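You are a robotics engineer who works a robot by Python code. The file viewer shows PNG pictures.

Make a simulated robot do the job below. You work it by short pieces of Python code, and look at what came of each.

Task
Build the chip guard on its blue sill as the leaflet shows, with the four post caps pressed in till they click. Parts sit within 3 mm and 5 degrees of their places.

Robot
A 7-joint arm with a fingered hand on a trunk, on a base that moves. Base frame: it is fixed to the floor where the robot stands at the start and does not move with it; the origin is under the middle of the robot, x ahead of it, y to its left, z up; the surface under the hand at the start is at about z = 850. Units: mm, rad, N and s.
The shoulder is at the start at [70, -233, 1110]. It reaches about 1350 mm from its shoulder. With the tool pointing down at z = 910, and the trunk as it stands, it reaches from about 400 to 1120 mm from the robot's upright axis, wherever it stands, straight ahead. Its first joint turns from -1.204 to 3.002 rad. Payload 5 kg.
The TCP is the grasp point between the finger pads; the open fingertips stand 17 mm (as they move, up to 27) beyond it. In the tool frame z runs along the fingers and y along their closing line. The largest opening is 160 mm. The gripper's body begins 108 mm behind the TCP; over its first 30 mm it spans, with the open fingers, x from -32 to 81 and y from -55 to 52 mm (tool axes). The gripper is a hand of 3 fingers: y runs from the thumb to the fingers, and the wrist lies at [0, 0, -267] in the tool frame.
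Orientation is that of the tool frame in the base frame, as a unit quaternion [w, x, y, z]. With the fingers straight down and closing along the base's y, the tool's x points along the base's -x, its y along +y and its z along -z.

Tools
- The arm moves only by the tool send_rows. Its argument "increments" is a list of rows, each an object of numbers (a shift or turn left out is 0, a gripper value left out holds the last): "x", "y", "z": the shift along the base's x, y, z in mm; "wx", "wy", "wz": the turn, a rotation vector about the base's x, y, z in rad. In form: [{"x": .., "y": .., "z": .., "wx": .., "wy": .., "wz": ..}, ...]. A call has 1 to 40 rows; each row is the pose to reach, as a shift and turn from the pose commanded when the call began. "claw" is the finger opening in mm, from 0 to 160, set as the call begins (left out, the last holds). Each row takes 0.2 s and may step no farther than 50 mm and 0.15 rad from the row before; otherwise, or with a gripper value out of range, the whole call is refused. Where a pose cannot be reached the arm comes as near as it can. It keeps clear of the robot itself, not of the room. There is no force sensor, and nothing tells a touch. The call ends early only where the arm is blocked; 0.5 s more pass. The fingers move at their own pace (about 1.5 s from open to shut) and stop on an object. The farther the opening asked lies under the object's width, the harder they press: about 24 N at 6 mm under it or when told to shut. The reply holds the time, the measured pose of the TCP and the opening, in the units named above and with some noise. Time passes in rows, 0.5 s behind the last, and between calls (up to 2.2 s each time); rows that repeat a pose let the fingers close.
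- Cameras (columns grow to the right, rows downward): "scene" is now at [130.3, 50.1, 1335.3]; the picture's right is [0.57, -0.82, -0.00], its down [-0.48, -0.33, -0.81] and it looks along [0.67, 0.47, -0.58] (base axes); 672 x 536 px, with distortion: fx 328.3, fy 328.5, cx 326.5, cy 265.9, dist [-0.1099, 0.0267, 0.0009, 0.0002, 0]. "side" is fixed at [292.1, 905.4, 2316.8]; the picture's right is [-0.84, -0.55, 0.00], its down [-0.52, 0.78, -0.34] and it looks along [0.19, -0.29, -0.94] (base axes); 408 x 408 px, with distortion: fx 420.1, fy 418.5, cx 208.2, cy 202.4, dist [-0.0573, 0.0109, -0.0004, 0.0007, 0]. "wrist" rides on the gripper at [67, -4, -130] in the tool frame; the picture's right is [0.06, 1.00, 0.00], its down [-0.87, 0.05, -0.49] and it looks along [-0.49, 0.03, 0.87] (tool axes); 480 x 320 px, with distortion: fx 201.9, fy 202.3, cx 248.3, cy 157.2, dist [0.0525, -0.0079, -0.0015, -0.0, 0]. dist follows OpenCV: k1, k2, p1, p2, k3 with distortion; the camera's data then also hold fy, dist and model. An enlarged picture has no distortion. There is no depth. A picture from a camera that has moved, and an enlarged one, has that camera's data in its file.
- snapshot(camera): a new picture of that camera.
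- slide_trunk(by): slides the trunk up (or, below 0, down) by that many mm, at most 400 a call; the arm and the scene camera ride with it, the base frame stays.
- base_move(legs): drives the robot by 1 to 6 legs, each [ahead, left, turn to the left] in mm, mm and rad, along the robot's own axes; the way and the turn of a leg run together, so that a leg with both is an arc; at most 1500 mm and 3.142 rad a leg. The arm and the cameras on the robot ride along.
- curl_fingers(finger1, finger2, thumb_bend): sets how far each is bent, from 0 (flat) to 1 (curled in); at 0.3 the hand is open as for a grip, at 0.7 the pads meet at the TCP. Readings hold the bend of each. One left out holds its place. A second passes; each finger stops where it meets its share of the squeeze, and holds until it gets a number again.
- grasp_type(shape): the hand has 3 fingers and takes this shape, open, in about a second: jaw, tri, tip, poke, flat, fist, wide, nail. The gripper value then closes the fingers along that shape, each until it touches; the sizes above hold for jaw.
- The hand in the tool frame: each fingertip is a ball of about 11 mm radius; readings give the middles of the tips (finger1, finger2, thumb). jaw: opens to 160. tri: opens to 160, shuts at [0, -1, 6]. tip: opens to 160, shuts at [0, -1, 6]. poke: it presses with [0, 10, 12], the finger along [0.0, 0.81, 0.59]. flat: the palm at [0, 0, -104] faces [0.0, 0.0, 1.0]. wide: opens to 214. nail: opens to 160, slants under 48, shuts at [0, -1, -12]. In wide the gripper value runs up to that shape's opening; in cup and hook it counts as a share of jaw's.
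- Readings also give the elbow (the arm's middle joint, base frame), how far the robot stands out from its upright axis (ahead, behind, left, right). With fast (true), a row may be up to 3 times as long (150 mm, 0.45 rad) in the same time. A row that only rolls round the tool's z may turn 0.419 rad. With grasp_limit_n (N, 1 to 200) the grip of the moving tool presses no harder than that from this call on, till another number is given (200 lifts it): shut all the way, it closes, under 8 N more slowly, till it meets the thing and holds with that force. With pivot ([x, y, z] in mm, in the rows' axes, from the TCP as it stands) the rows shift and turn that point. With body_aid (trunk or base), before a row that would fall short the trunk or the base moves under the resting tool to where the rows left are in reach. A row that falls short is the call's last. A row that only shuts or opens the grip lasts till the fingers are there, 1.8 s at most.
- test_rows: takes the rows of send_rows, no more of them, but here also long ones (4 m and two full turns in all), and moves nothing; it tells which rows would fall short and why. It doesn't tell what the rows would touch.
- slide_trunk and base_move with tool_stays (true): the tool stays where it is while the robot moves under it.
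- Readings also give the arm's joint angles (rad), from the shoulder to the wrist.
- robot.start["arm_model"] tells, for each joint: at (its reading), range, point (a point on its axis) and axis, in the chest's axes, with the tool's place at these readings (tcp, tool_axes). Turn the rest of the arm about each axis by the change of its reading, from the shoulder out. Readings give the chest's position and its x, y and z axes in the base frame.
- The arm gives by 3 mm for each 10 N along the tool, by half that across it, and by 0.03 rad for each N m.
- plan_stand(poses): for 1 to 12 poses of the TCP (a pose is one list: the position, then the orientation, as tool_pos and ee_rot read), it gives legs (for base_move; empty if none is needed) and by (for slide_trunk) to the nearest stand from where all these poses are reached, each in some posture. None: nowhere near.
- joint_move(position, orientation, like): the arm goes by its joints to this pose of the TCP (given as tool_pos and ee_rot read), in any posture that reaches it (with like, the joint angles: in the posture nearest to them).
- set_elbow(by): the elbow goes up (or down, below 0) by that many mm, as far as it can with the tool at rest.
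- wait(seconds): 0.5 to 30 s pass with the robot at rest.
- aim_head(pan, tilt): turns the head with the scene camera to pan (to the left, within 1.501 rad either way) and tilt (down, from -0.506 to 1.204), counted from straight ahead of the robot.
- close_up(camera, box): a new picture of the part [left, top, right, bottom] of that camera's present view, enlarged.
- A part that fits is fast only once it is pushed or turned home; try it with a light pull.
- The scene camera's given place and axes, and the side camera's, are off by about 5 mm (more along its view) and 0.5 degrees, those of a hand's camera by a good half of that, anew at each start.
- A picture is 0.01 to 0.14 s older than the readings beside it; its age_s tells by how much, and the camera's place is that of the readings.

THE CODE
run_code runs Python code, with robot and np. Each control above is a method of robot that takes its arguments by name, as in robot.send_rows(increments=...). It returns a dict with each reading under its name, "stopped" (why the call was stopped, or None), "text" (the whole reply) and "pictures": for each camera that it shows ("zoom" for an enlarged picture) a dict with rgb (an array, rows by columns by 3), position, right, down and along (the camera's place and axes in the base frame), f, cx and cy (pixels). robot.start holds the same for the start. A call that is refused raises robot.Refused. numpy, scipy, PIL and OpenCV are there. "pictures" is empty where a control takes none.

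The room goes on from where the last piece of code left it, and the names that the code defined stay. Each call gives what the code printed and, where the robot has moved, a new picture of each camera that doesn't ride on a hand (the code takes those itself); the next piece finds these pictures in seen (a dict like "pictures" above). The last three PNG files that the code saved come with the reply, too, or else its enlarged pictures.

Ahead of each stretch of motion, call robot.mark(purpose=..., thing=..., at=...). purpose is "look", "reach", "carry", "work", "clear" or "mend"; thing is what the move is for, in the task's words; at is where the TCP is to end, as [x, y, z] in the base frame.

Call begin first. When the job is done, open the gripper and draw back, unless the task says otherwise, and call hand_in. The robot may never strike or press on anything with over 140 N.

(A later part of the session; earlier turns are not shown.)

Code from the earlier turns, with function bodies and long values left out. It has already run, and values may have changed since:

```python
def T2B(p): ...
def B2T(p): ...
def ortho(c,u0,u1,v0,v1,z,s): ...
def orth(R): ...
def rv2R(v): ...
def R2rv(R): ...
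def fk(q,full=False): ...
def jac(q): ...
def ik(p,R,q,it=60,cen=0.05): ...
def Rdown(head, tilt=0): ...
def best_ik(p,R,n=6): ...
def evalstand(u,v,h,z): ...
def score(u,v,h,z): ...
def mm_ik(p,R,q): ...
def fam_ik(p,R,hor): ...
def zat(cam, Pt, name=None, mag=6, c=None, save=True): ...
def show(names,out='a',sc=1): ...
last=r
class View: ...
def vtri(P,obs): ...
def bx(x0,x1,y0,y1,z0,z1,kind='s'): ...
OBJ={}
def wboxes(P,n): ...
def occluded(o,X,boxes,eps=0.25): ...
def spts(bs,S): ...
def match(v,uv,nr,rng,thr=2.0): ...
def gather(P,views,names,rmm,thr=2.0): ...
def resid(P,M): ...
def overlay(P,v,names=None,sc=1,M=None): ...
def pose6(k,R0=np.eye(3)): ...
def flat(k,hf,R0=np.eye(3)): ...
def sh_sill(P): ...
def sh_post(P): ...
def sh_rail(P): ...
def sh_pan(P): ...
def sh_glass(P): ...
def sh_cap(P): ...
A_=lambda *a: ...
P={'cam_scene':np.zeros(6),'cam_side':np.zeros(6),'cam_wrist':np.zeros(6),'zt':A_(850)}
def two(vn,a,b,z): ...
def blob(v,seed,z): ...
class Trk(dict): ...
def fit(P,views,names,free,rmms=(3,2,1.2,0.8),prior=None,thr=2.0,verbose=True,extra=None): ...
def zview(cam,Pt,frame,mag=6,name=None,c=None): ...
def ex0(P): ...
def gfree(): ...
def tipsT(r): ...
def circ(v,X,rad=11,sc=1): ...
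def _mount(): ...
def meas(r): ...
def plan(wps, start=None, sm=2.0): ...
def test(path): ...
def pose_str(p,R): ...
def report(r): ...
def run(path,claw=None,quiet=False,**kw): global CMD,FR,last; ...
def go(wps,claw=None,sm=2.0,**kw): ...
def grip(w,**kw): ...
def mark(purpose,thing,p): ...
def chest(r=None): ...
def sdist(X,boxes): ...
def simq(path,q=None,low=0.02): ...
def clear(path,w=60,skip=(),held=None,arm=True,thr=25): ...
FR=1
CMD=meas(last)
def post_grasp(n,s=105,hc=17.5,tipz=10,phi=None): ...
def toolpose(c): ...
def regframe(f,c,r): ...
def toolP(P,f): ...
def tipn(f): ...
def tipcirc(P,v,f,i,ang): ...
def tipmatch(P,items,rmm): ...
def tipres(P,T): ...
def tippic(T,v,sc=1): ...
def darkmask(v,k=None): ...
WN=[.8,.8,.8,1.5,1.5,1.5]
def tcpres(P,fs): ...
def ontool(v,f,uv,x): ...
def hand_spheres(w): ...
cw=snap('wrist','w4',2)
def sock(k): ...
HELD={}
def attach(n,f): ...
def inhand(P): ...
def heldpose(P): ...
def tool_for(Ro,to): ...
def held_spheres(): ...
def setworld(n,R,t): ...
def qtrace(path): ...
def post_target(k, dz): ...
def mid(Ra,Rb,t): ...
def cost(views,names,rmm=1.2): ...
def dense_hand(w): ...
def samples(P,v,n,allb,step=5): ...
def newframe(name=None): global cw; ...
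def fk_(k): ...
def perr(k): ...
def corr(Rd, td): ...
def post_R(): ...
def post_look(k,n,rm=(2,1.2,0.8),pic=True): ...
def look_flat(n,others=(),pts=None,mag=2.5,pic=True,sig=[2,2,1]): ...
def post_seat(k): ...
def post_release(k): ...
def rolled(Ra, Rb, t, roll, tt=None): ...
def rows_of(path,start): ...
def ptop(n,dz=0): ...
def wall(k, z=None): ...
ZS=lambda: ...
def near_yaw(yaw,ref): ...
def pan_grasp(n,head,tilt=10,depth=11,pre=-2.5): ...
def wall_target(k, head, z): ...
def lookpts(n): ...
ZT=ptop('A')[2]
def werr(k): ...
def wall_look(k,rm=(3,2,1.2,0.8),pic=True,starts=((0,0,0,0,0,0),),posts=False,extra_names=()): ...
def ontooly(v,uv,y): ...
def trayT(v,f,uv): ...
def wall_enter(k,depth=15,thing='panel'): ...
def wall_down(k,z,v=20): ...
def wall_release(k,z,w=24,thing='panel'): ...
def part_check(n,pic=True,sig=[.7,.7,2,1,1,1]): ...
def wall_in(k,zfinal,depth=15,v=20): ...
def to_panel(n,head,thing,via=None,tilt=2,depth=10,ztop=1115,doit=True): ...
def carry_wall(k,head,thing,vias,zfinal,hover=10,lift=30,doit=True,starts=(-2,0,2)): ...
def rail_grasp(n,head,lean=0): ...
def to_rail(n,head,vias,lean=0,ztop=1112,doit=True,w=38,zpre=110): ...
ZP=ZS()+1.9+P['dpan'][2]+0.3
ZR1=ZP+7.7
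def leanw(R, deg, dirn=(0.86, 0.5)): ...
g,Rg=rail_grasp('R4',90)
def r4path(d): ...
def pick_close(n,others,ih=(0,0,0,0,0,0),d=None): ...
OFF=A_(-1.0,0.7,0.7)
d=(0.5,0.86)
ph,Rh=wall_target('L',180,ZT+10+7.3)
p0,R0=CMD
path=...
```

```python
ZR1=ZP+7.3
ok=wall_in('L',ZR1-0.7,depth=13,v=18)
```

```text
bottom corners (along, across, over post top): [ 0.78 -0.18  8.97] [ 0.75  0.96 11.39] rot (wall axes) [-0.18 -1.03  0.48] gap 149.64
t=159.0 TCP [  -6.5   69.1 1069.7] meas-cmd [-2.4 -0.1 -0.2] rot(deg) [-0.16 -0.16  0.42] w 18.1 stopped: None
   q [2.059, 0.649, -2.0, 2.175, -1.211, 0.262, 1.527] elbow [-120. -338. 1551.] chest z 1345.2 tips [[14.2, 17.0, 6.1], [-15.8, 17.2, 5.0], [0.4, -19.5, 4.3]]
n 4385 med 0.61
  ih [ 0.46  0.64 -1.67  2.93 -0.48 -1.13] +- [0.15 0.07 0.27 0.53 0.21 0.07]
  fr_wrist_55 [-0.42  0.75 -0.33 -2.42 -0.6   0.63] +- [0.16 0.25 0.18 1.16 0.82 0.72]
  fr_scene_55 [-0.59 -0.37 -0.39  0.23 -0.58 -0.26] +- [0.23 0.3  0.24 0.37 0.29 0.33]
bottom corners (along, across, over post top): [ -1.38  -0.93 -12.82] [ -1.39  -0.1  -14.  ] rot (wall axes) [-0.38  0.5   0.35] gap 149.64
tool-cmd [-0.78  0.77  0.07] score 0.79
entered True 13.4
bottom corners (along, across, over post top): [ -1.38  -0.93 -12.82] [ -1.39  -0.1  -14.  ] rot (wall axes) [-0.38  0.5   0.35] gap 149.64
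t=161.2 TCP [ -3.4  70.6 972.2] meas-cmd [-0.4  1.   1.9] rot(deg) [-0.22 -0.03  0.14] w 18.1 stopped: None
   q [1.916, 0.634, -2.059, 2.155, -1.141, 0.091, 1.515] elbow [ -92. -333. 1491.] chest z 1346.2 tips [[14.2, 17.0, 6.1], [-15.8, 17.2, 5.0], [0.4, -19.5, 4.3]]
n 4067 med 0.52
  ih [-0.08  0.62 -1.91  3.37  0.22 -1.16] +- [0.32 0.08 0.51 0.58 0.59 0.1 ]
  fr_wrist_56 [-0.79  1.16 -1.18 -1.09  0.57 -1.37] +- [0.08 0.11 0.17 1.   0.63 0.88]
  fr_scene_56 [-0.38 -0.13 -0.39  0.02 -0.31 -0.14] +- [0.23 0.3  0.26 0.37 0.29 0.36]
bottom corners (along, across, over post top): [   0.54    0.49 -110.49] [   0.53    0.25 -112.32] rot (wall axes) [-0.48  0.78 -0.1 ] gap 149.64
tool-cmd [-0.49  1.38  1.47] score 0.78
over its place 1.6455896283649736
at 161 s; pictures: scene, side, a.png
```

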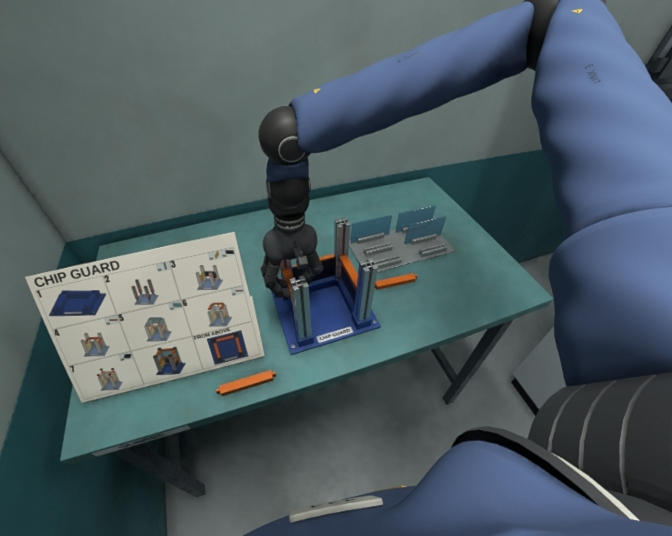

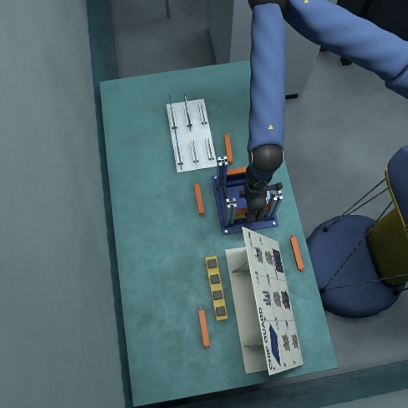

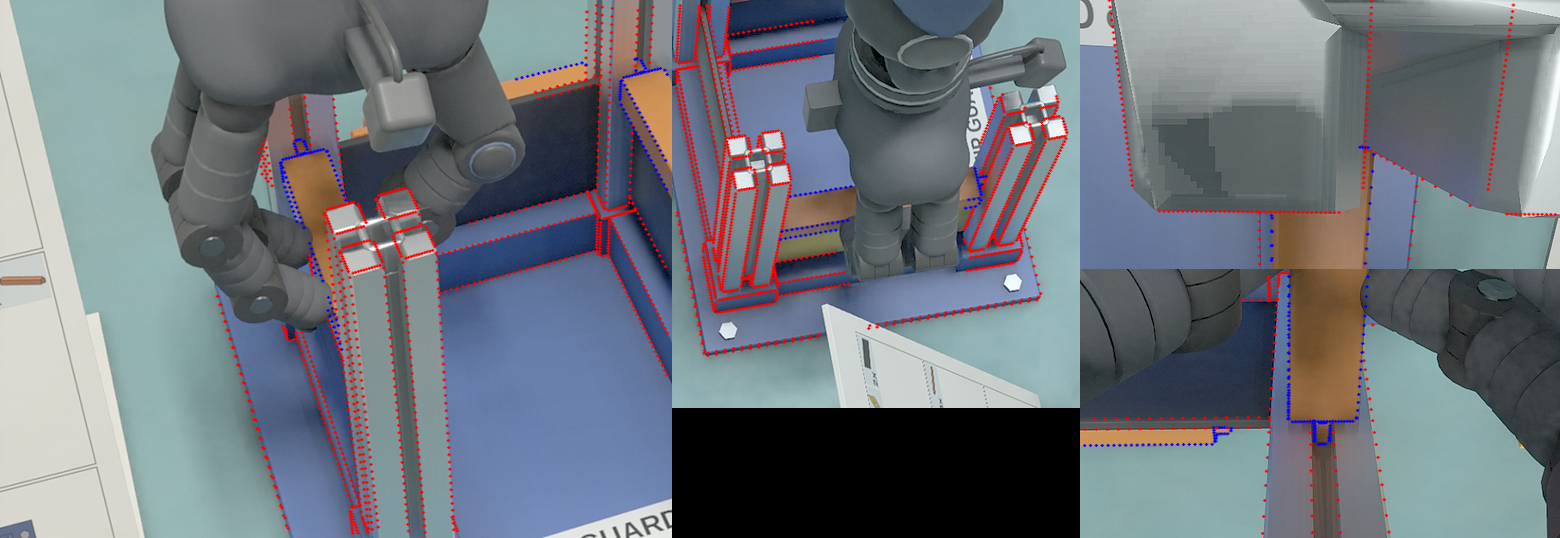

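```python
wall_release('L',ZR1,w=36,thing='rail')
def rail_grasp(n,head,lean=0):
    R,t=OBJ[n][1](P); Rg=Rdown(near_yaw(P[n][2],head))@rv2R([np.radians(lean),0,0])
    return A_(t[0],t[1],P['zt'][0]+11.9)-Rg@A_(0,0,6),Rg
OFF=A_(-1.0,0.8,0.8)
path=to_rail('R5',90,[(110,10,1122,0.75),(165,-36,1085,1)],doit=False,w=34,zpre=130); print(qtrace(path)[::3])
```

```text
bottom corners (along, across, over post top): [   0.54    0.49 -110.49] [   0.53    0.25 -112.32] rot (wall axes) [-0.48  0.78 -0.1 ] gap 149.64
t=162.4 TCP [ -3.5  70.7 972.2] meas-cmd [-0.5  1.1  1.9] rot(deg) [-0.22 -0.03  0.14] w 35.1 stopped: None
   q [1.916, 0.634, -2.059, 2.155, -1.141, 0.091, 1.515] elbow [ -90. -333. 1488.] chest z 1346.2 tips [[14.8, 27.4, 6.0], [-14.3, 28.0, 6.1], [-0.3, -29.1, 5.5]]
24 rows; near: {('hand', 'R4'): (7.1, 0), ('hand', 'Y'): (18.2, 0), ('hand', 'leaf'): (27.6, 0), ('hand', 'B'): (12.0, 19), ('hand', 'K1'): (8.4, 23), ('hand', 'R5'): (6.2, 22), ('hand', 'table'): (-0.7, 23), ('hand', 'sill'): (16.7, 23)}
   sim q [ 1.74  0.66 -2.1   1.7  -1.13  0.08  2.62] elbow [ -77. -344. 1405.] maxerr 0.000
every row is in reach
[[   1.92    0.64   -2.06    2.15   -1.14    0.1     1.5   -91.75 -338.54 1488.69    0.  ]
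 [   2.06    0.66   -1.99    2.17   -1.21    0.26    1.52 -120.86 -347.71 1547.93    0.  ]
 [   2.09    0.67   -1.98    2.1    -1.26    0.32    1.74 -132.11 -353.57 1562.22    0.  ]
 [   2.08    0.68   -1.98    2.01   -1.3     0.32    2.04 -130.22 -355.02 1556.39    0.  ]
 [   2.06    0.67   -1.99    1.91   -1.34    0.32    2.34 -125.34 -352.64 1549.97    0.  ]
 [   2.      0.68   -2.02    1.77   -1.34    0.29    2.59 -115.   -354.89 1522.93    0.  ]
 [   1.86    0.68   -2.06    1.75   -1.23    0.17    2.64  -94.12 -354.17 1460.45    0.  ]
 [   1.75    0.66   -2.1     1.7    -1.14    0.09    2.62  -78.72 -345.27 1410.92    0.  ]]
at 162 s; pictures: scene, side
```

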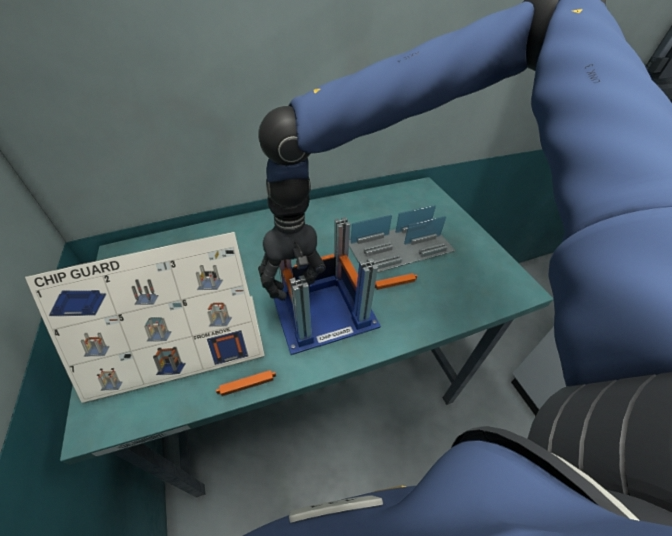

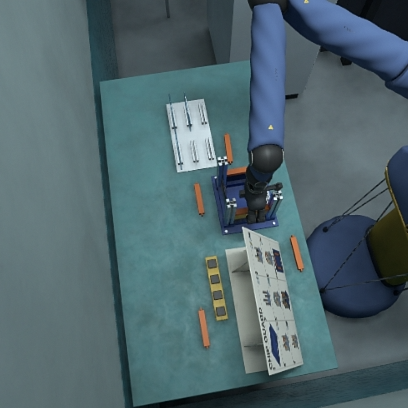

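```python
path=to_rail('R5',90,[(110,10,1122,0.75),(174,-34,1075,1)],w=34,zpre=90); part_check('R4',sig=[.7,.7,2,2,1,1])
```

```text
24 rows; near: {('hand', 'R4'): (7.1, 0), ('hand', 'Y'): (18.1, 0), ('hand', 'leaf'): (27.6, 0), ('hand', 'B'): (12.0, 20), ('hand', 'K1'): (8.4, 23), ('hand', 'R5'): (6.2, 22), ('hand', 'table'): (-0.7, 23), ('hand', 'sill'): (16.7, 23)}
   sim q [ 1.74  0.66 -2.1   1.7  -1.13  0.08  2.62] elbow [ -77. -344. 1405.] maxerr 0.000
every row is in reach
t=167.6 TCP [160.7 -36.  868.8] meas-cmd [-1.   0.8  0.7] rot(deg) [ 0.05 -0.1  -0.11] w 35.7 stopped: None
   q [1.77, 0.651, -2.128, 1.723, -1.117, 0.086, 2.644] elbow [ -77. -341. 1414.] chest z 1342.2 tips [[14.7, 29.3, 6.3], [-14.3, 28.0, 6.1], [0.8, -30.0, 4.5]]
n 487 med 0.5
  fr_wrist_58 [ 0.1  -0.39  0.48  0.55 -0.04 -0.46] +- [0.32 0.37 0.29 1.72 1.72 1.26]
  R5 [160.85 -35.94  90.77] +- [0.15 0.28 0.1 ]
moved [ 0.19  0.09 -0.03] tool-cmd [-0.6  -0.13  0.4 ] [-0.   -0.23  0.06] score 0.89
tool - grasp [ 0.21 -1.02 -0.4 ]
R4 shift from its place [ 0.13  0.5   0.45  1.22  0.33 -0.14] score 0.84
at 168 s; pictures: scene, side, a.png, b.png
```

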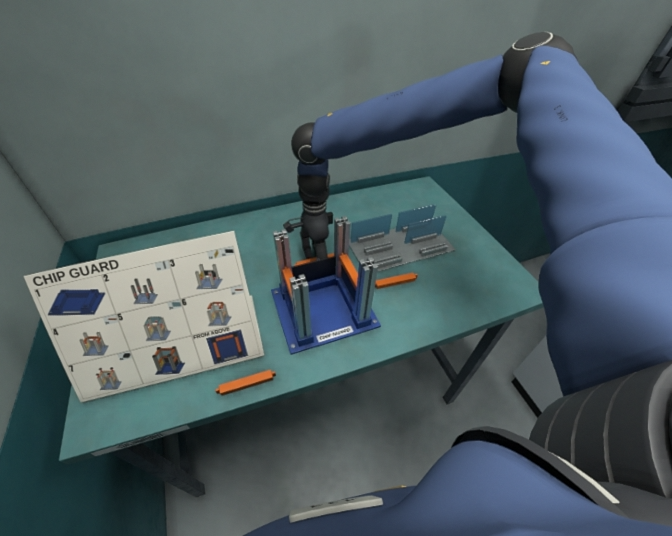

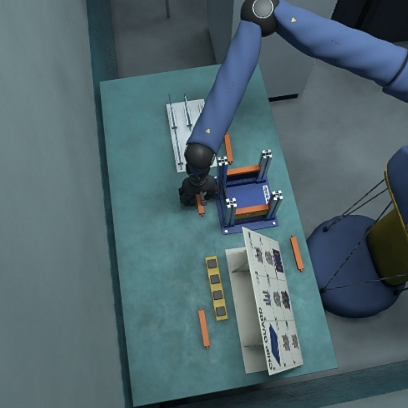

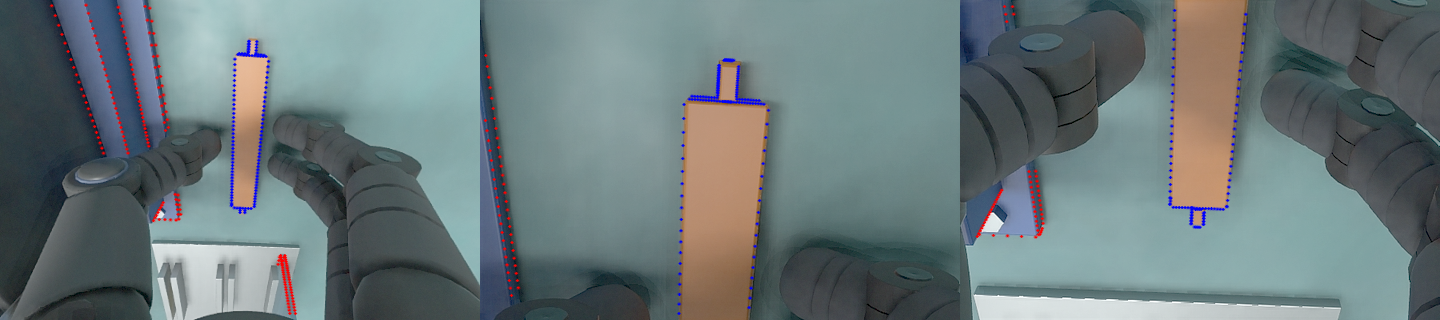

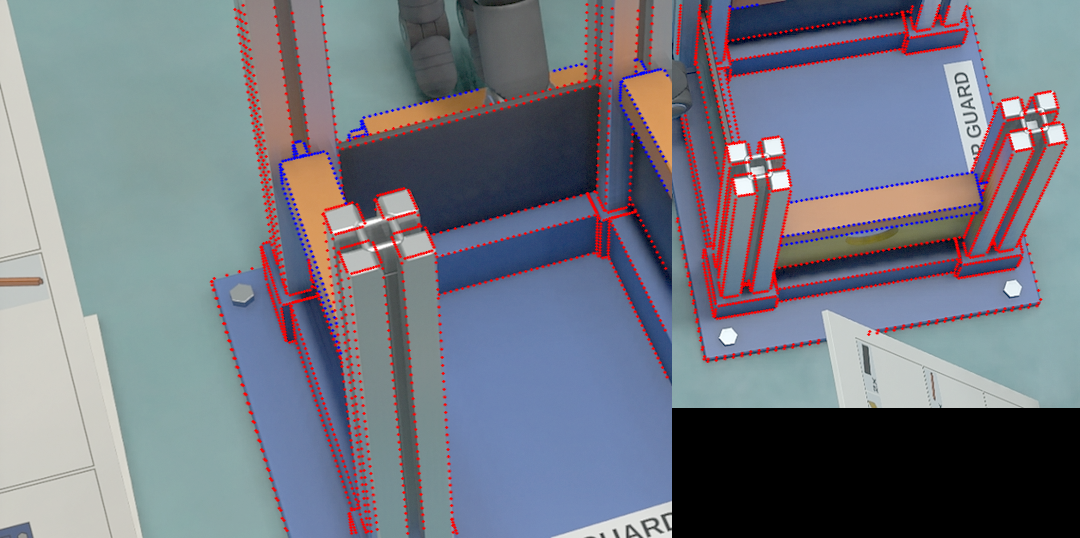

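```python
TYP=A_(-0.85,0.7,0.9)
def corr(Rd,td):
    Ro,to=heldpose(P); p,R=toolP(P,HELD['f']); D=Rd@Ro.T; e=np.clip((p-CMD[0])-TYP,-1.5,1.5)*A_(0.5,0.5,0.3)
    return CMD[0]+(D@(p-to)+td-p)+e,D@CMD[1]
pick_close('R5',['sill','G1','K1'],ih=(0,0.2,-1,3,0,0))
def carry_wall(k,head,thing,vias,zfinal,hover=10,lift=30,doit=True,starts=(-2,0,2)):
    n=HELD['n']; h0=P['drail'][2] if n[0]=='R' else 0
    ph,Rh=wall_target(k,head,ZT+hover+h0); p0,R0=CMD
    wps=([(p0+A_(0,0,4),R0,3.5),(p0+A_(0,0,lift),R0,20)] if n[0]=='R' else [(p0+A_(0,0,lift),R0,15)])+[(A_(v_[0],v_[1],ph[2]+v_[2]),mid(R0,Rh,v_[3]),42) for v_ in vias]+[(ph-TYP+A_(0,0,18),Rh,42),(ph-TYP,Rh,15)]
    path=plan(wps); print(clear(path,last['grip_width'],skip=(n,),held=held_spheres(),thr=40)); tx=test(path); print(tx)
    if doit and tx.startswith('every'):
        mark('carry',thing,wall_target(k,head,zfinal)[0]); run(path)
        return wall_look(k,starts=[(0,0,0,a,0,0) for a in starts])
    return path
vs=carry_wall('B',90,'rail',[(170,-28,-100,0.3),(155,-15,22,0.8)],ZR1,starts=(0,))
```

```text
t=169.2 TCP [160.4 -35.2 868.9] meas-cmd [-1.3  1.7  0.8] rot(deg) [ 0.05 -0.1  -0.11] w 17.4 stopped: None
   q [1.77, 0.649, -2.128, 1.721, -1.117, 0.086, 2.644] elbow [ -78. -338. 1416.] chest z 1342.2 tips [[15.0, 17.7, 5.1], [-15.0, 17.5, 6.0], [0.1, -18.8, 4.0]]
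n 249 med 0.42
  ih [ 0.   -0.08  0.18  1.66 -0.24  0.86] +- [0.13 0.09 0.55 0.99 0.52 0.1 ]
score 0.82 in hand [ 0.28 -0.98 10.18]
13 rows; near: {('hand', 'sill'): (20.7, 0), ('hand', 'B'): (13.3, 1), ('hand', 'K1'): (11.1, 1), ('hand', 'K2'): (37.2, 1), ('hand', 'table'): (0.2, 0), ('held', 'table'): (1.0, 0), ('hand', 'R2'): (38.0, 2), ('held', 'B'): (9.2, 12), ('held', 'C'): (8.6, 12)}
   sim q [ 2.06  0.74 -2.    2.05 -1.3   0.2   2.86] elbow [-143. -385. 1535.] maxerr 0.000
every row is in reach
t=172.1 TCP [  70.7   -4.7 1092.6] meas-cmd [-2.   0.5  0.2] rot(deg) [-0.07  0.19  0.18] w 17.3 stopped: None
   q [2.11, 0.721, -2.056, 2.068, -1.26, 0.213, 2.878] elbow [-149. -377. 1560.] chest z 1344.4 tips [[15.0, 17.7, 5.1], [-15.0, 17.5, 6.0], [0.1, -18.8, 4.0]]
n 3729 med 0.54
  ih [ 0.11  0.03 -0.06  2.39 -0.08  0.92] +- [0.1  0.07 0.23 0.51 0.17 0.08]
  fr_wrist_60 [ 0.4  -1.34  1.27  2.57  0.11  0.61] +- [0.16 0.23 0.2  0.92 0.7  0.66]
  fr_scene_60 [-0.27 -0.2  -0.38  0.01 -0.27 -0.21] +- [0.26 0.32 0.24 0.4  0.33 0.31]
bottom corners (along, across, over post top): [0.48 0.29 8.6 ] [0.48 0.4  8.81] rot (wall axes) [ 2.27 -0.09  0.05] gap 149.95
tool-cmd [-0.93  0.16  0.93] score 0.84
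at 172 s; pictures: scene, side, b.png, a.png
```

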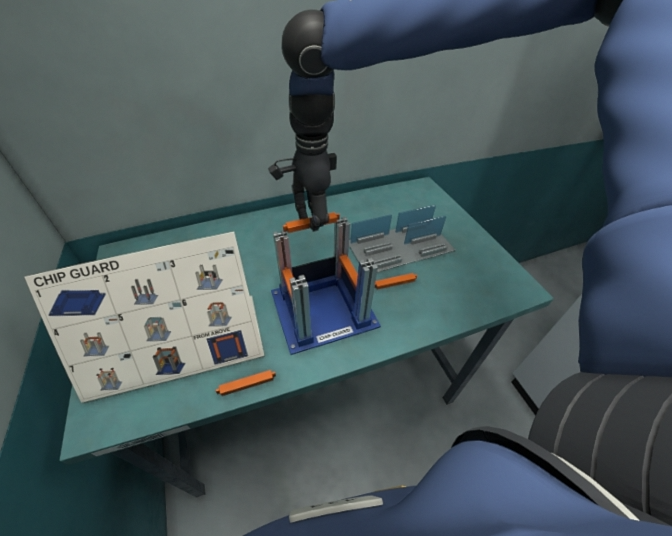

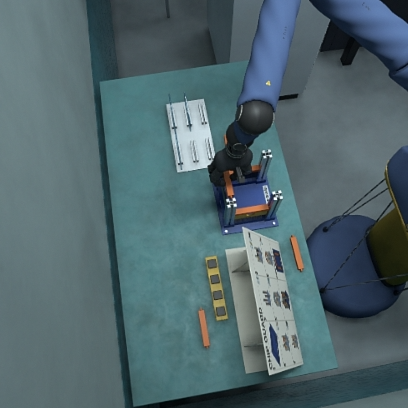

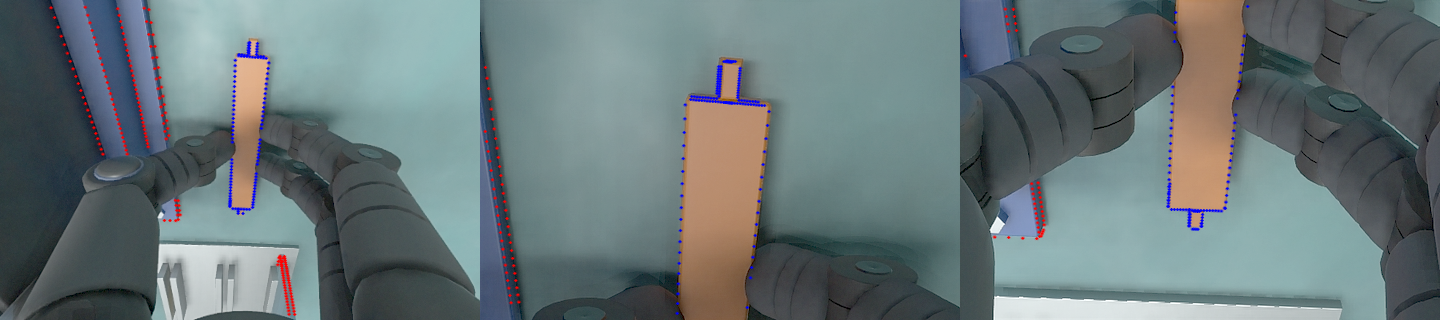

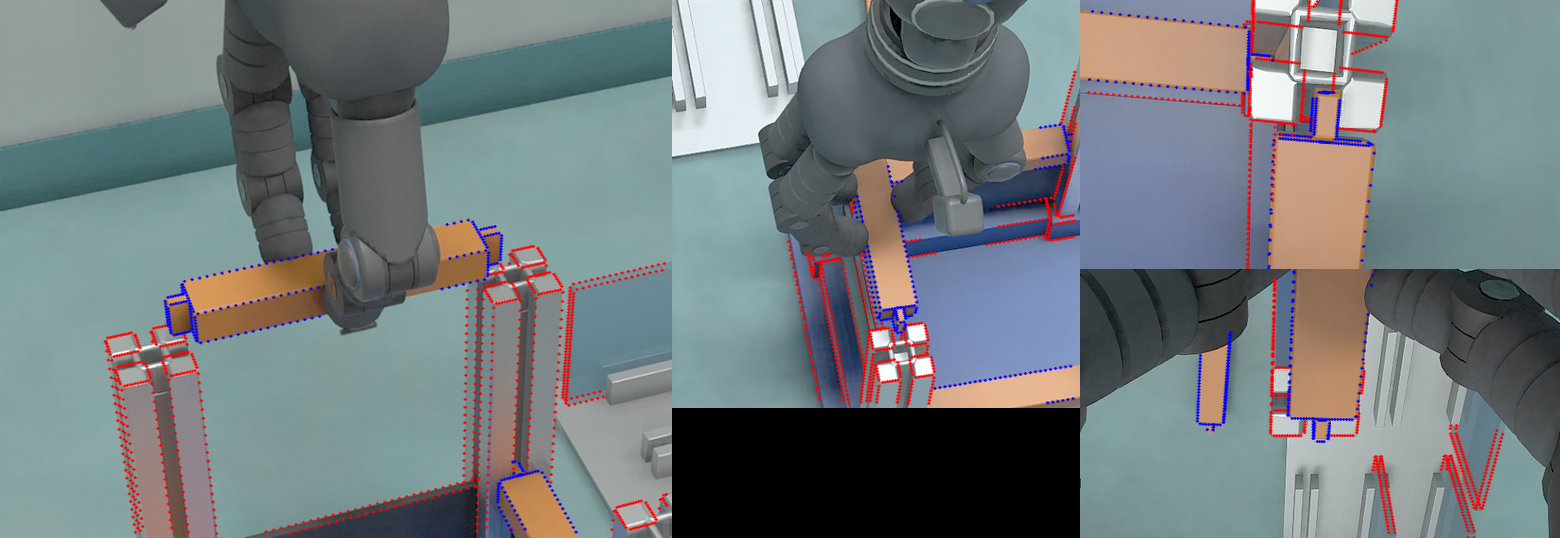

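```python
ok=wall_in('B',ZR1-0.5,depth=13,v=18)
```

```text
bottom corners (along, across, over post top): [0.48 0.29 8.6 ] [0.48 0.4  8.81] rot (wall axes) [ 2.27 -0.09  0.05] gap 149.95
t=173.8 TCP [  72.5   -4.  1070.7] meas-cmd [-0.5  1.   0. ] rot(deg) [0.06 0.01 0.13] w 16.9 stopped: None
   q [2.08, 0.712, -2.072, 2.046, -1.243, 0.22, 2.864] elbow [-140. -369. 1548.] chest z 1344.8 tips [[15.0, 17.7, 5.1], [-15.0, 17.5, 6.0], [0.1, -18.8, 4.0]]
n 3678 med 0.54
  ih [ 0.06 -0.04 -0.11  2.55 -0.01  0.91] +- [0.1  0.07 0.21 0.54 0.17 0.08]
  fr_wrist_61 [-0.94 -0.01  0.07  1.63 -0.88 -0.92] +- [0.18 0.21 0.16 0.95 0.92 0.8 ]
  fr_scene_61 [-0.31 -0.14 -0.2   0.05 -0.24 -0.17] +- [0.26 0.32 0.23 0.4  0.33 0.31]
bottom corners (along, across, over post top): [ -0.28   0.34 -12.86] [ -0.28   0.41 -13.42] rot (wall axes) [0.   0.24 0.03] gap 149.95
tool-cmd [-0.47  0.7   0.72] score 0.83
entered True 13.1
bottom corners (along, across, over post top): [ -0.28   0.34 -12.86] [ -0.28   0.41 -13.42] rot (wall axes) [0.   0.24 0.03] gap 149.95
t=176.0 TCP [ 70.7  -3.8 972.9] meas-cmd [-2.   1.4  2.1] rot(deg) [0.3  0.01 0.16] w 16.4 stopped: None
   q [1.948, 0.7, -2.128, 2.03, -1.155, 0.077, 2.857] elbow [-115. -364. 1495.] chest z 1347.7 tips [[14.2, 17.2, 5.9], [-15.0, 17.5, 6.0], [0.1, -18.8, 4.0]]
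n 4362 med 0.56
  ih [-0.21 -0.55  0.9   2.13 -0.33  0.8 ] +- [0.22 0.09 0.25 0.59 0.22 0.12]
  fr_wrist_62 [ 0.07  0.49 -0.24 -0.17 -0.31  0.93] +- [0.1  0.12 0.19 0.97 0.73 0.94]
  fr_scene_62 [-0.37 -0.15 -0.12  0.09 -0.28 -0.1 ] +- [0.22 0.29 0.22 0.36 0.28 0.3 ]
bottom corners (along, across, over post top): [   0.77   -1.15 -112.62] [   0.77   -0.49 -112.75] rot (wall axes) [0.41 0.06 0.28] gap 149.95
tool-cmd [-1.02  0.21  2.14] score 0.83
over its place 0.3265960393276828
at 176 s; pictures: scene, side, a.png
```

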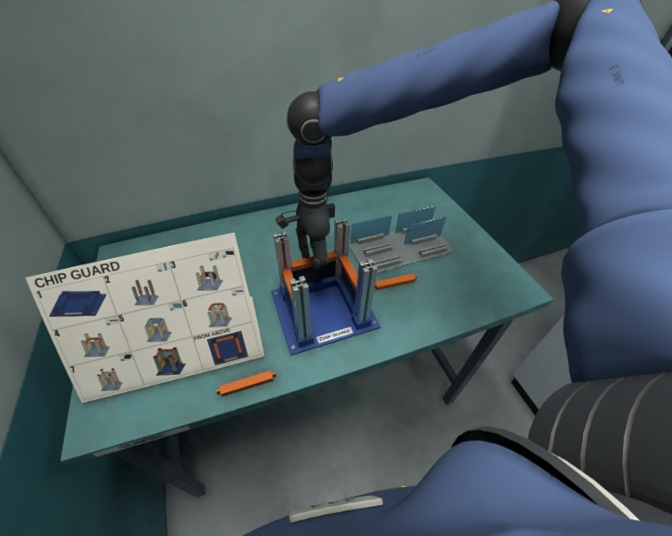

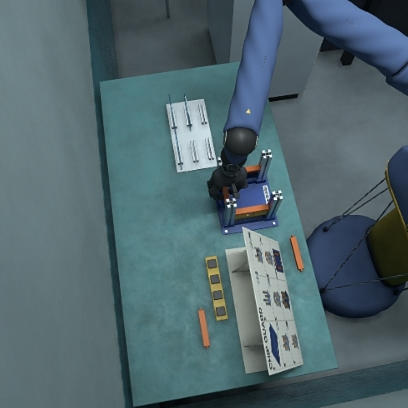

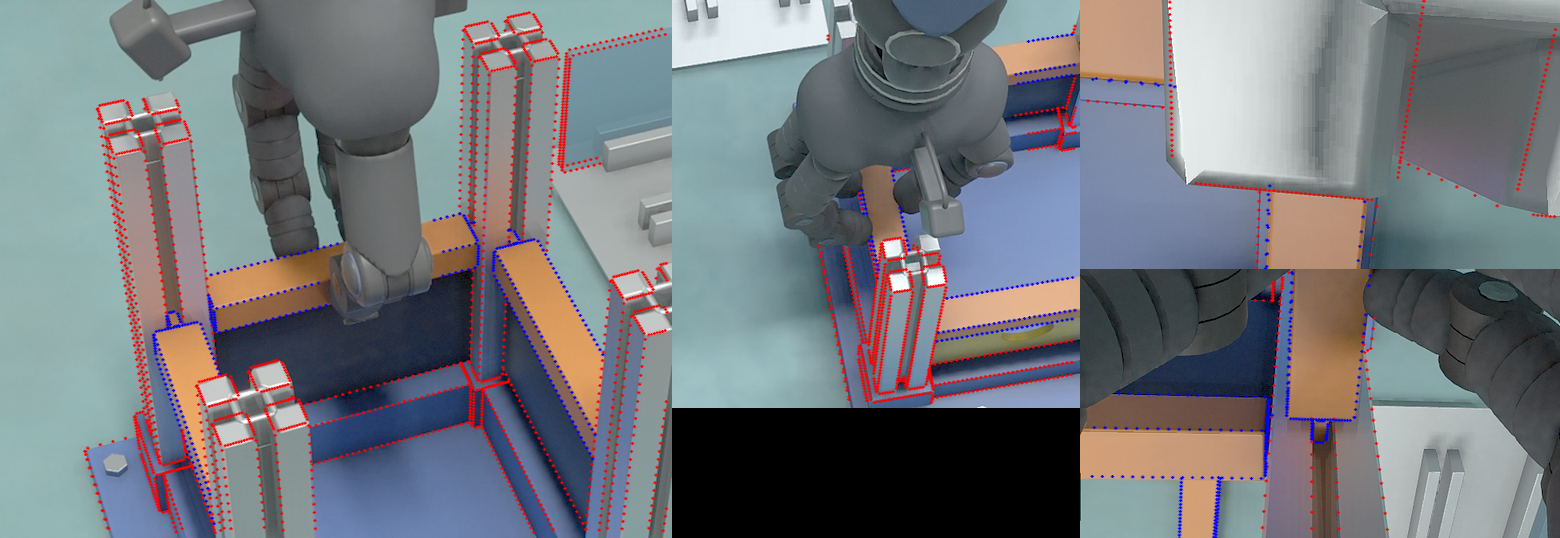

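```python
wall_release('B',ZR1,w=33,thing='rail')
OFF=TYP.copy()
path=to_panel('G1',90,'clear panel',tilt=0,depth=11); part_check('R5',sig=[.7,.7,2,2,1,1])
```

```text
bottom corners (along, across, over post top): [   0.77   -1.15 -112.62] [   0.77   -0.49 -112.75] rot (wall axes) [0.41 0.06 0.28] gap 149.95
t=177.2 TCP [ 69.7  -4.4 971.8] meas-cmd [-3.   0.8  1. ] rot(deg) [-0.16  0.18  0.15] w 32.4 stopped: None
   q [1.946, 0.695, -2.128, 2.028, -1.161, 0.079, 2.861] elbow [-113. -364. 1493.] chest z 1347.7 tips [[15.0, 27.1, 5.9], [-15.1, 27.0, 6.6], [0.8, -28.2, 4.8]]
17 rows; near: {('hand', 'R5'): (0.7, 0), ('hand', 'K1'): (13.5, 0), ('hand', 'G1'): (8.8, 16)}
   sim q [ 1.9   0.84 -2.25  1.59 -1.09  0.17  2.32] elbow [-154. -433. 1454.] maxerr 0.000
every row is in reach
t=180.9 TCP [ 208.1 -231.7  930.1] meas-cmd [-1.8  1.7  1. ] rot(deg) [0.06 0.16 0.04] w 32.7 stopped: None
   q [1.883, 0.864, -2.192, 1.602, -1.14, 0.143, 2.314] elbow [-162. -438. 1445.] chest z 1346.6 tips [[15.0, 27.1, 5.9], [-15.1, 27.0, 6.6], [0.8, -28.2, 4.8]]
n 614 med 0.66
  fr_wrist_64 [-1.31 -0.6   0.47 -0.19 -2.15 -0.06] +- [0.31 0.4  0.33 1.64 1.33 1.18]
  G1 [ 209.56 -232.53   90.75] +- [0.18 0.28 0.1 ]
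moved [ 0.13  0.19 -0.  ] tool-cmd [-1.13  0.48  0.48] [0.02 0.04 0.13] score 0.67
tool - grasp [-0.41 -0.4  -0.42]
R5 shift from its place [-0.48  0.16 -0.08 -0.23 -0.74 -0.12] score 0.93
at 181 s; pictures: scene, side, a.png, b.png
```

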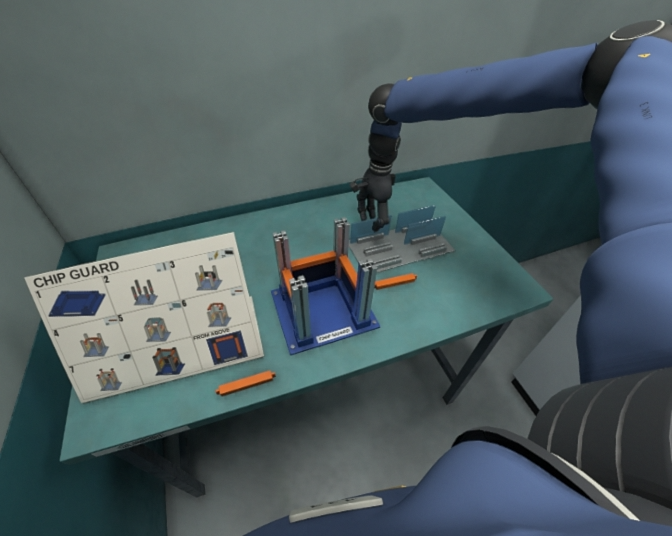

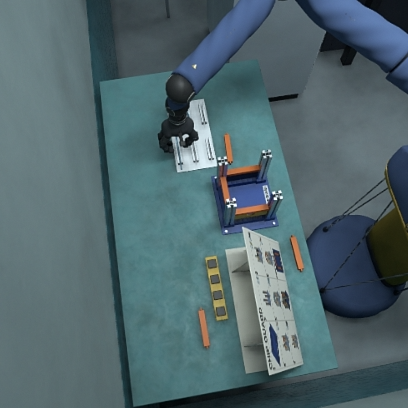

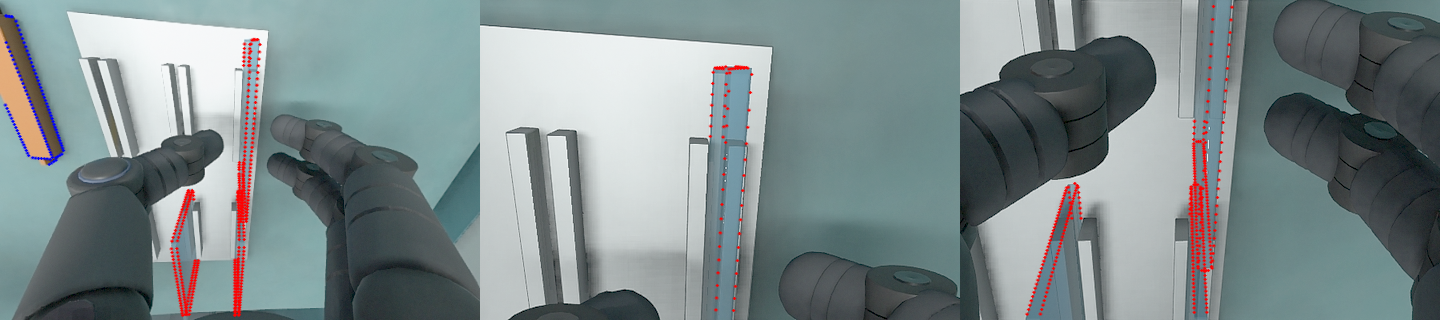

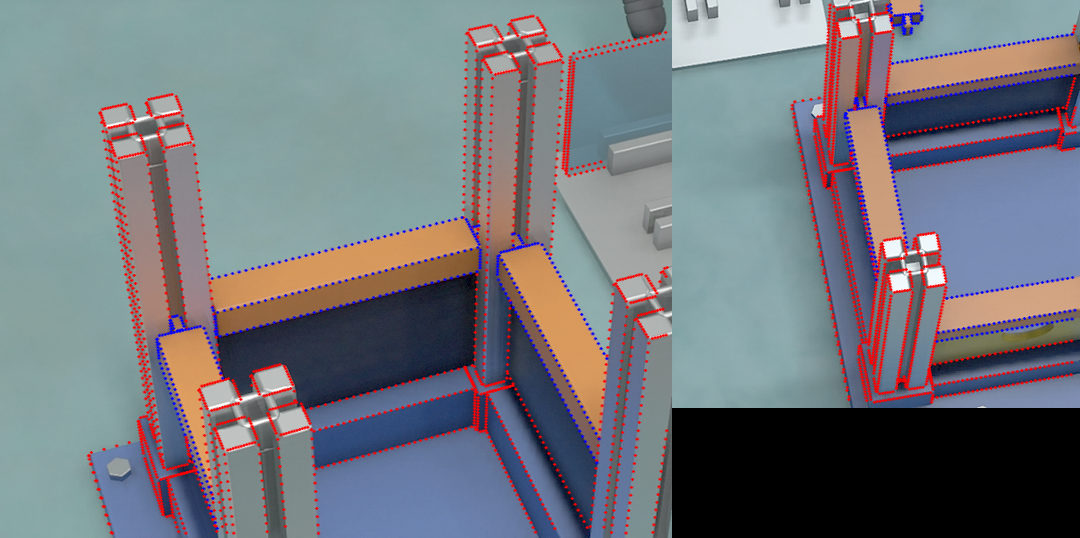

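```python
ZG=ZR1+7.9+0.9; print(ZG)
pick_close('G1',['G2','G3','R3'],ih=(0,0,0,0.6,0.3,0))
vs=carry_wall('B',90,'clear panel',[(195,-215,-70,0.3),(130,-120,28,0.7)],ZG)
```

```text
970.9264053417576
t=182.8 TCP [ 208.3 -231.7  930.2] meas-cmd [-1.6  1.8  1.1] rot(deg) [0.05 0.16 0.14] w 0.0 stopped: None
   q [1.883, 0.864, -2.192, 1.604, -1.138, 0.143, 2.314] elbow [-162. -438. 1445.] chest z 1346.6 tips [[15.2, 9.3, 7.1], [-15.5, 9.4, 7.4], [0.0, -12.1, 4.1]]
n 239 med 0.82
  ih [ 0.3  -0.16 -0.09  0.03  0.39  0.48] +- [0.21 0.1  0.84 0.18 0.35 0.12]
score 0.49 in hand [ 0.78 -4.32 73.44]
15 rows; near: {('held', 'G3'): (25.0, 0), ('held', 'rack'): (-11.9, 0), ('held', 'table'): (7.7, 0), ('held', 'B'): (9.3, 14), ('held', 'C'): (8.8, 14)}
   sim q [ 2.14  0.72 -1.98  2.03 -1.36  0.29  2.86] elbow [-152. -378. 1571.] maxerr 0.000
every row is in reach
t=186.3 TCP [  69.8   -3.7 1149.9] meas-cmd [-2.5  1.4  0.5] rot(deg) [-0.09  0.03 -0.1 ] w 0.0 stopped: None
   q [2.217, 0.693, -2.086, 2.053, -1.274, 0.316, 2.88] elbow [-165. -364. 1606.] chest z 1347.1 tips [[15.2, 9.3, 7.1], [-15.5, 9.4, 7.4], [0.0, -12.1, 4.1]]
  start (0, 0, 0, -2, 0, 0) [ 0.34 -1.28 -0.09 -0.08  0.51  0.84] 0.673
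  start (0, 0, 0, 0, 0, 0) [ 0.33 -1.35 -0.18 -0.    0.56  0.74] 0.678
  start (0, 0, 0, 2, 0, 0) [ 0.33 -1.34 -0.19  0.01  0.55  0.74] 0.678
n 3788 med 0.58
  ih [ 0.35 -1.35 -0.07  0.01  0.55  0.74] +- [0.14 0.08 0.36 0.1  0.14 0.08]
  fr_wrist_66 [ 0.8  -0.94 -0.53  1.23  1.57  0.28] +- [0.21 0.26 0.3  0.77 0.78 0.84]
  fr_scene_66 [-0.19 -0.11 -0.23  0.02 -0.28 -0.15] +- [0.26 0.33 0.24 0.4  0.33 0.31]
bottom corners (along, across, over post top): [ 0.36 -0.51  8.68] [ 0.36 -1.09  9.39] rot (wall axes) [ 0.64 -0.3  -0.24] gap 149.95
tool-cmd [-1.23  0.69  0.56] score 0.68
at 186 s; pictures: scene, side, b.png, a.png
```

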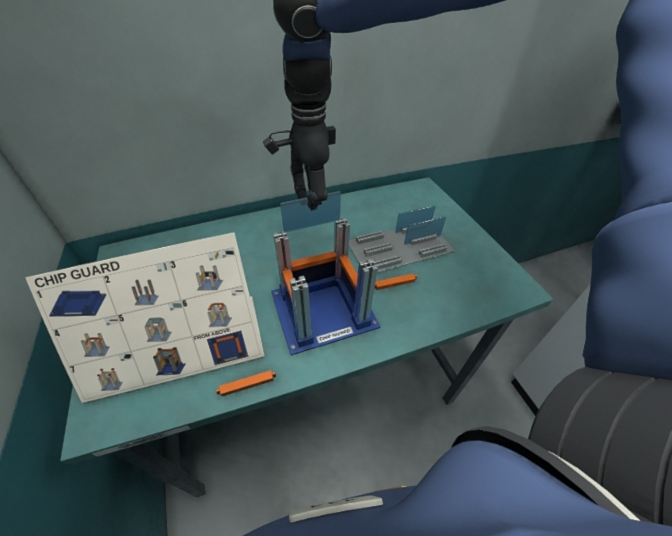

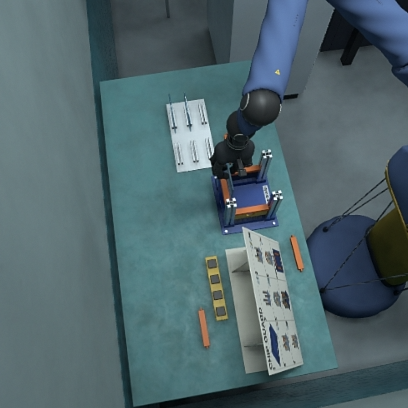

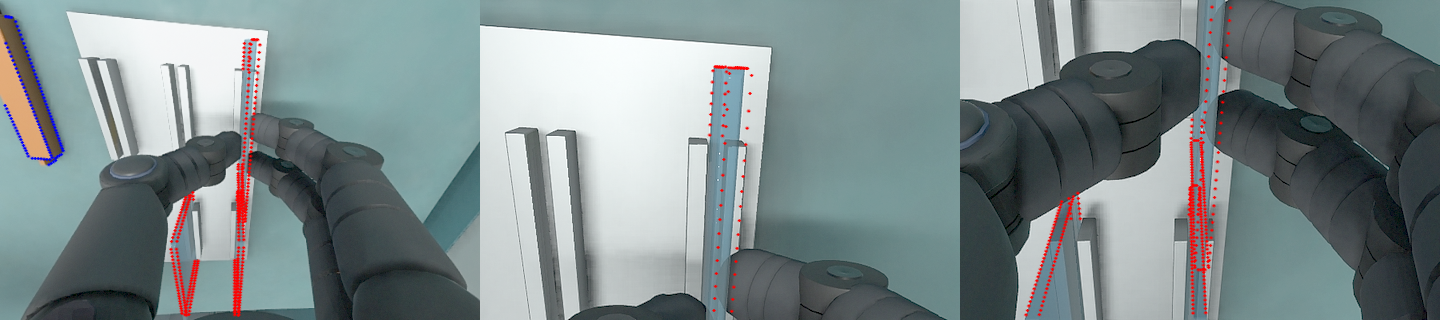

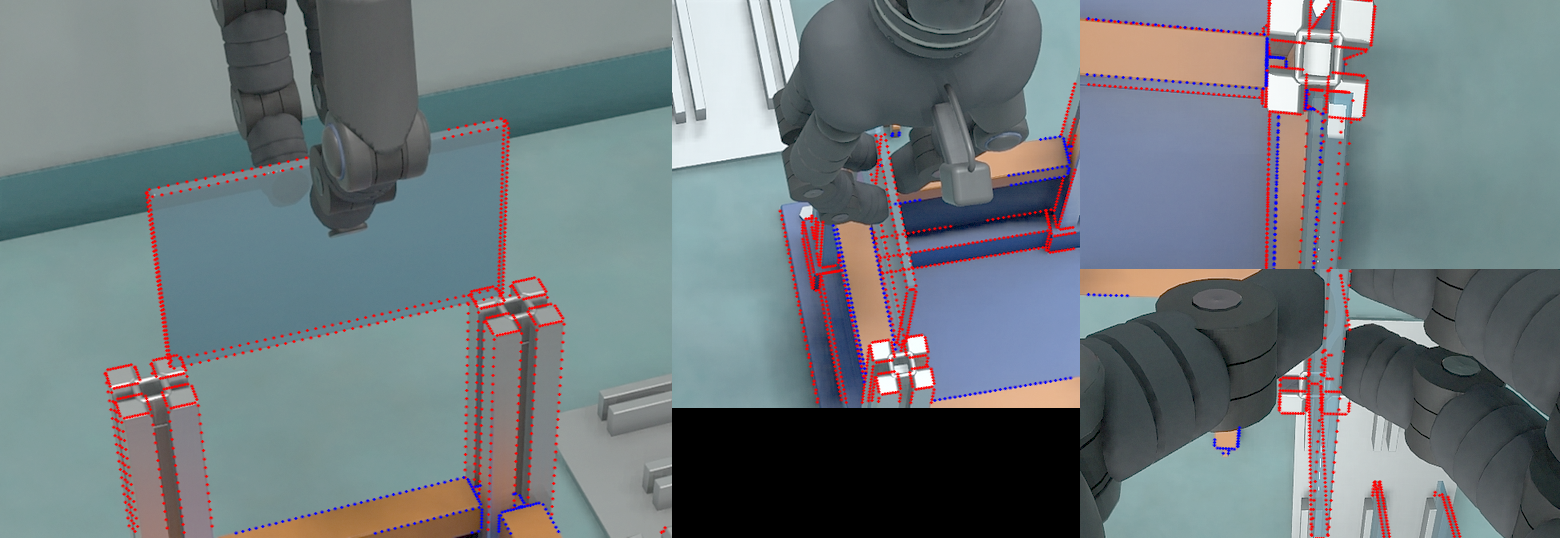

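```python
ok=wall_in('B',ZG-0.5,depth=15,v=18)
```

```text
bottom corners (along, across, over post top): [ 0.36 -0.51  8.68] [ 0.36 -1.09  9.39] rot (wall axes) [ 0.64 -0.3  -0.24] gap 149.95
t=187.8 TCP [  72.3   -5.6 1126.6] meas-cmd [-1.4 -0.5  1.3] rot(deg) [-0.03 -0.07  0.18] w 0.0 stopped: None
   q [2.192, 0.689, -2.105, 2.047, -1.248, 0.297, 2.869] elbow [-162. -359. 1597.] chest z 1345.4 tips [[15.2, 9.3, 7.1], [-15.5, 9.4, 7.4], [0.0, -12.1, 4.1]]
n 3809 med 0.54
  ih [ 0.35 -1.35  0.54  0.43  0.46  0.96] +- [0.14 0.07 0.31 0.1  0.16 0.08]
  fr_wrist_67 [-0.3  -0.07  0.53  1.7  -1.51 -0.76] +- [0.19 0.26 0.26 0.92 0.74 0.81]
  fr_scene_67 [-0.24 -0.1  -0.18  0.   -0.25  0.07] +- [0.26 0.32 0.24 0.4  0.33 0.3 ]
bottom corners (along, across, over post top): [  0.57   0.6  -14.97] [  0.56   0.58 -14.73] rot (wall axes) [-0.2  -0.1  -0.01] gap 149.95
tool-cmd [-0.28  0.27  1.42] score 0.7
entered True 14.9
bottom corners (along, across, over post top): [  0.57   0.6  -14.97] [  0.56   0.58 -14.73] rot (wall axes) [-0.2  -0.1  -0.01] gap 149.95
t=189.9 TCP [  72.2   -2.5 1043.5] meas-cmd [-0.8  2.5  0.1] rot(deg) [-0.13  0.13  0.17] w 0.0 stopped: None
   q [2.089, 0.684, -2.147, 2.058, -1.178, 0.176, 2.885] elbow [-133. -362. 1550.] chest z 1344.5 tips [[15.2, 9.3, 7.1], [-15.5, 9.4, 7.4], [0.0, -12.1, 4.1]]
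n 4402 med 0.56
  ih [ 0.92 -1.37 -0.14  0.2   0.42  0.91] +- [0.7  0.08 0.31 0.1  0.23 0.09]
  fr_wrist_68 [-0.45  0.17 -0.7   1.2  -1.47  0.75] +- [0.15 0.23 0.22 0.86 0.76 0.78]
  fr_scene_68 [-0.3  -0.17 -0.21 -0.03 -0.33 -0.08] +- [0.23 0.29 0.22 0.36 0.3  0.31]
bottom corners (along, across, over post top): [ -1.15  -0.19 -96.68] [ -1.15   0.07 -96.55] rot (wall axes) [-0.01 -0.06  0.11] gap 149.95
tool-cmd [-0.45  1.19  0.85] score 0.69
over its place 0.2650598052704254
at 190 s; pictures: scene, side, a.png
```

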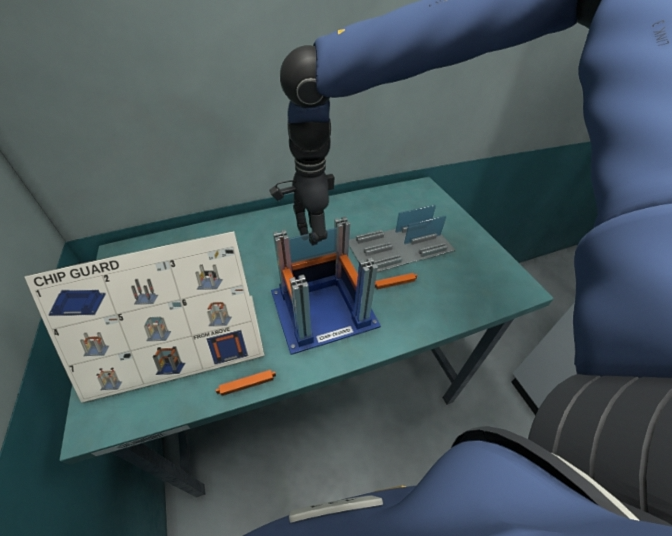

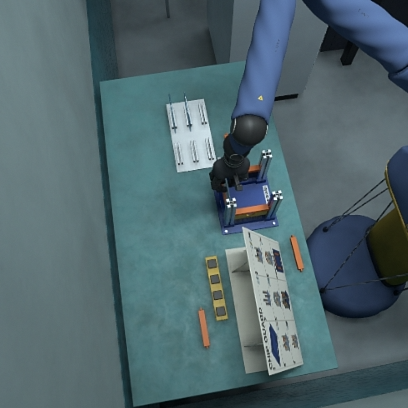

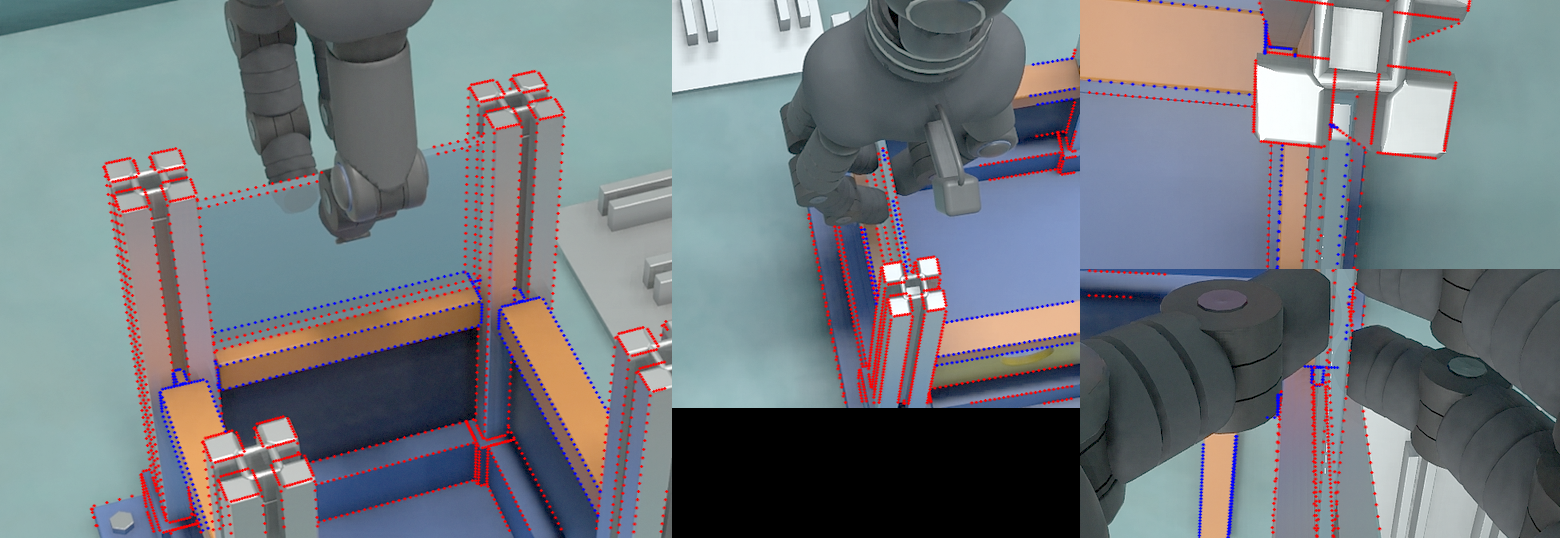

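```python
wall_release('B',ZG,w=24,thing='clear panel')
OFF=A_(-0.9,0.5,0.5)
path=to_panel('G2',90,'clear panel',tilt=0,depth=11); part_check('G1')
```

```text
bottom corners (along, across, over post top): [ -1.15  -0.19 -96.68] [ -1.15   0.07 -96.55] rot (wall axes) [-0.01 -0.06  0.11] gap 149.95
t=191.0 TCP [  72.2   -2.8 1043.6] meas-cmd [-0.8  2.2  0.2] rot(deg) [-0.13  0.13  0.17] w 23.6 stopped: None
   q [2.089, 0.684, -2.147, 2.058, -1.178, 0.176, 2.885] elbow [-135. -358. 1555.] chest z 1344.5 tips [[15.1, 22.0, 5.8], [-14.0, 23.0, 5.7], [0.1, -24.1, 5.0]]
18 rows; near: {('hand', 'G1'): (7.7, 0), ('hand', 'G2'): (8.7, 15), ('hand', 'G3'): (12.7, 17)}
   sim q [ 2.03  1.05 -2.4   1.59 -1.09  0.18  2.1 ] elbow [-249. -510. 1452.] maxerr 0.000
every row is in reach
t=195.1 TCP [ 149.5 -394.2  929.8] meas-cmd [-2.4 -0.2  0.3] rot(deg) [0.16 0.21 0.02] w 23.8 stopped: None
   q [1.909, 1.105, -2.185, 1.587, -1.204, 0.112, 2.059] elbow [-261. -521. 1418.] chest z 1347.3 tips [[15.1, 22.0, 5.8], [-14.0, 23.0, 5.7], [0.1, -24.1, 5.0]]
n 384 med 0.67
  fr_wrist_70 [-0.66 -0.17 -1.26 -0.25 -0.8  -1.29] +- [0.34 0.39 0.43 1.7  1.55 1.52]
  G2 [ 151.51 -393.51   90.8 ] +- [0.22 0.22 0.1 ]
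moved [ 0.18 -0.06  0.02] tool-cmd [-0.93 -0.18  0.42] [0.05 0.   0.12] score 0.63
tool - grasp [-0.2  -0.62 -0.08]
G1 shift from its place [ 0.1   0.14 -0.34 -0.    0.04 -0.36] score 0.63
at 195 s; pictures: scene, side, a.png, b.png
```

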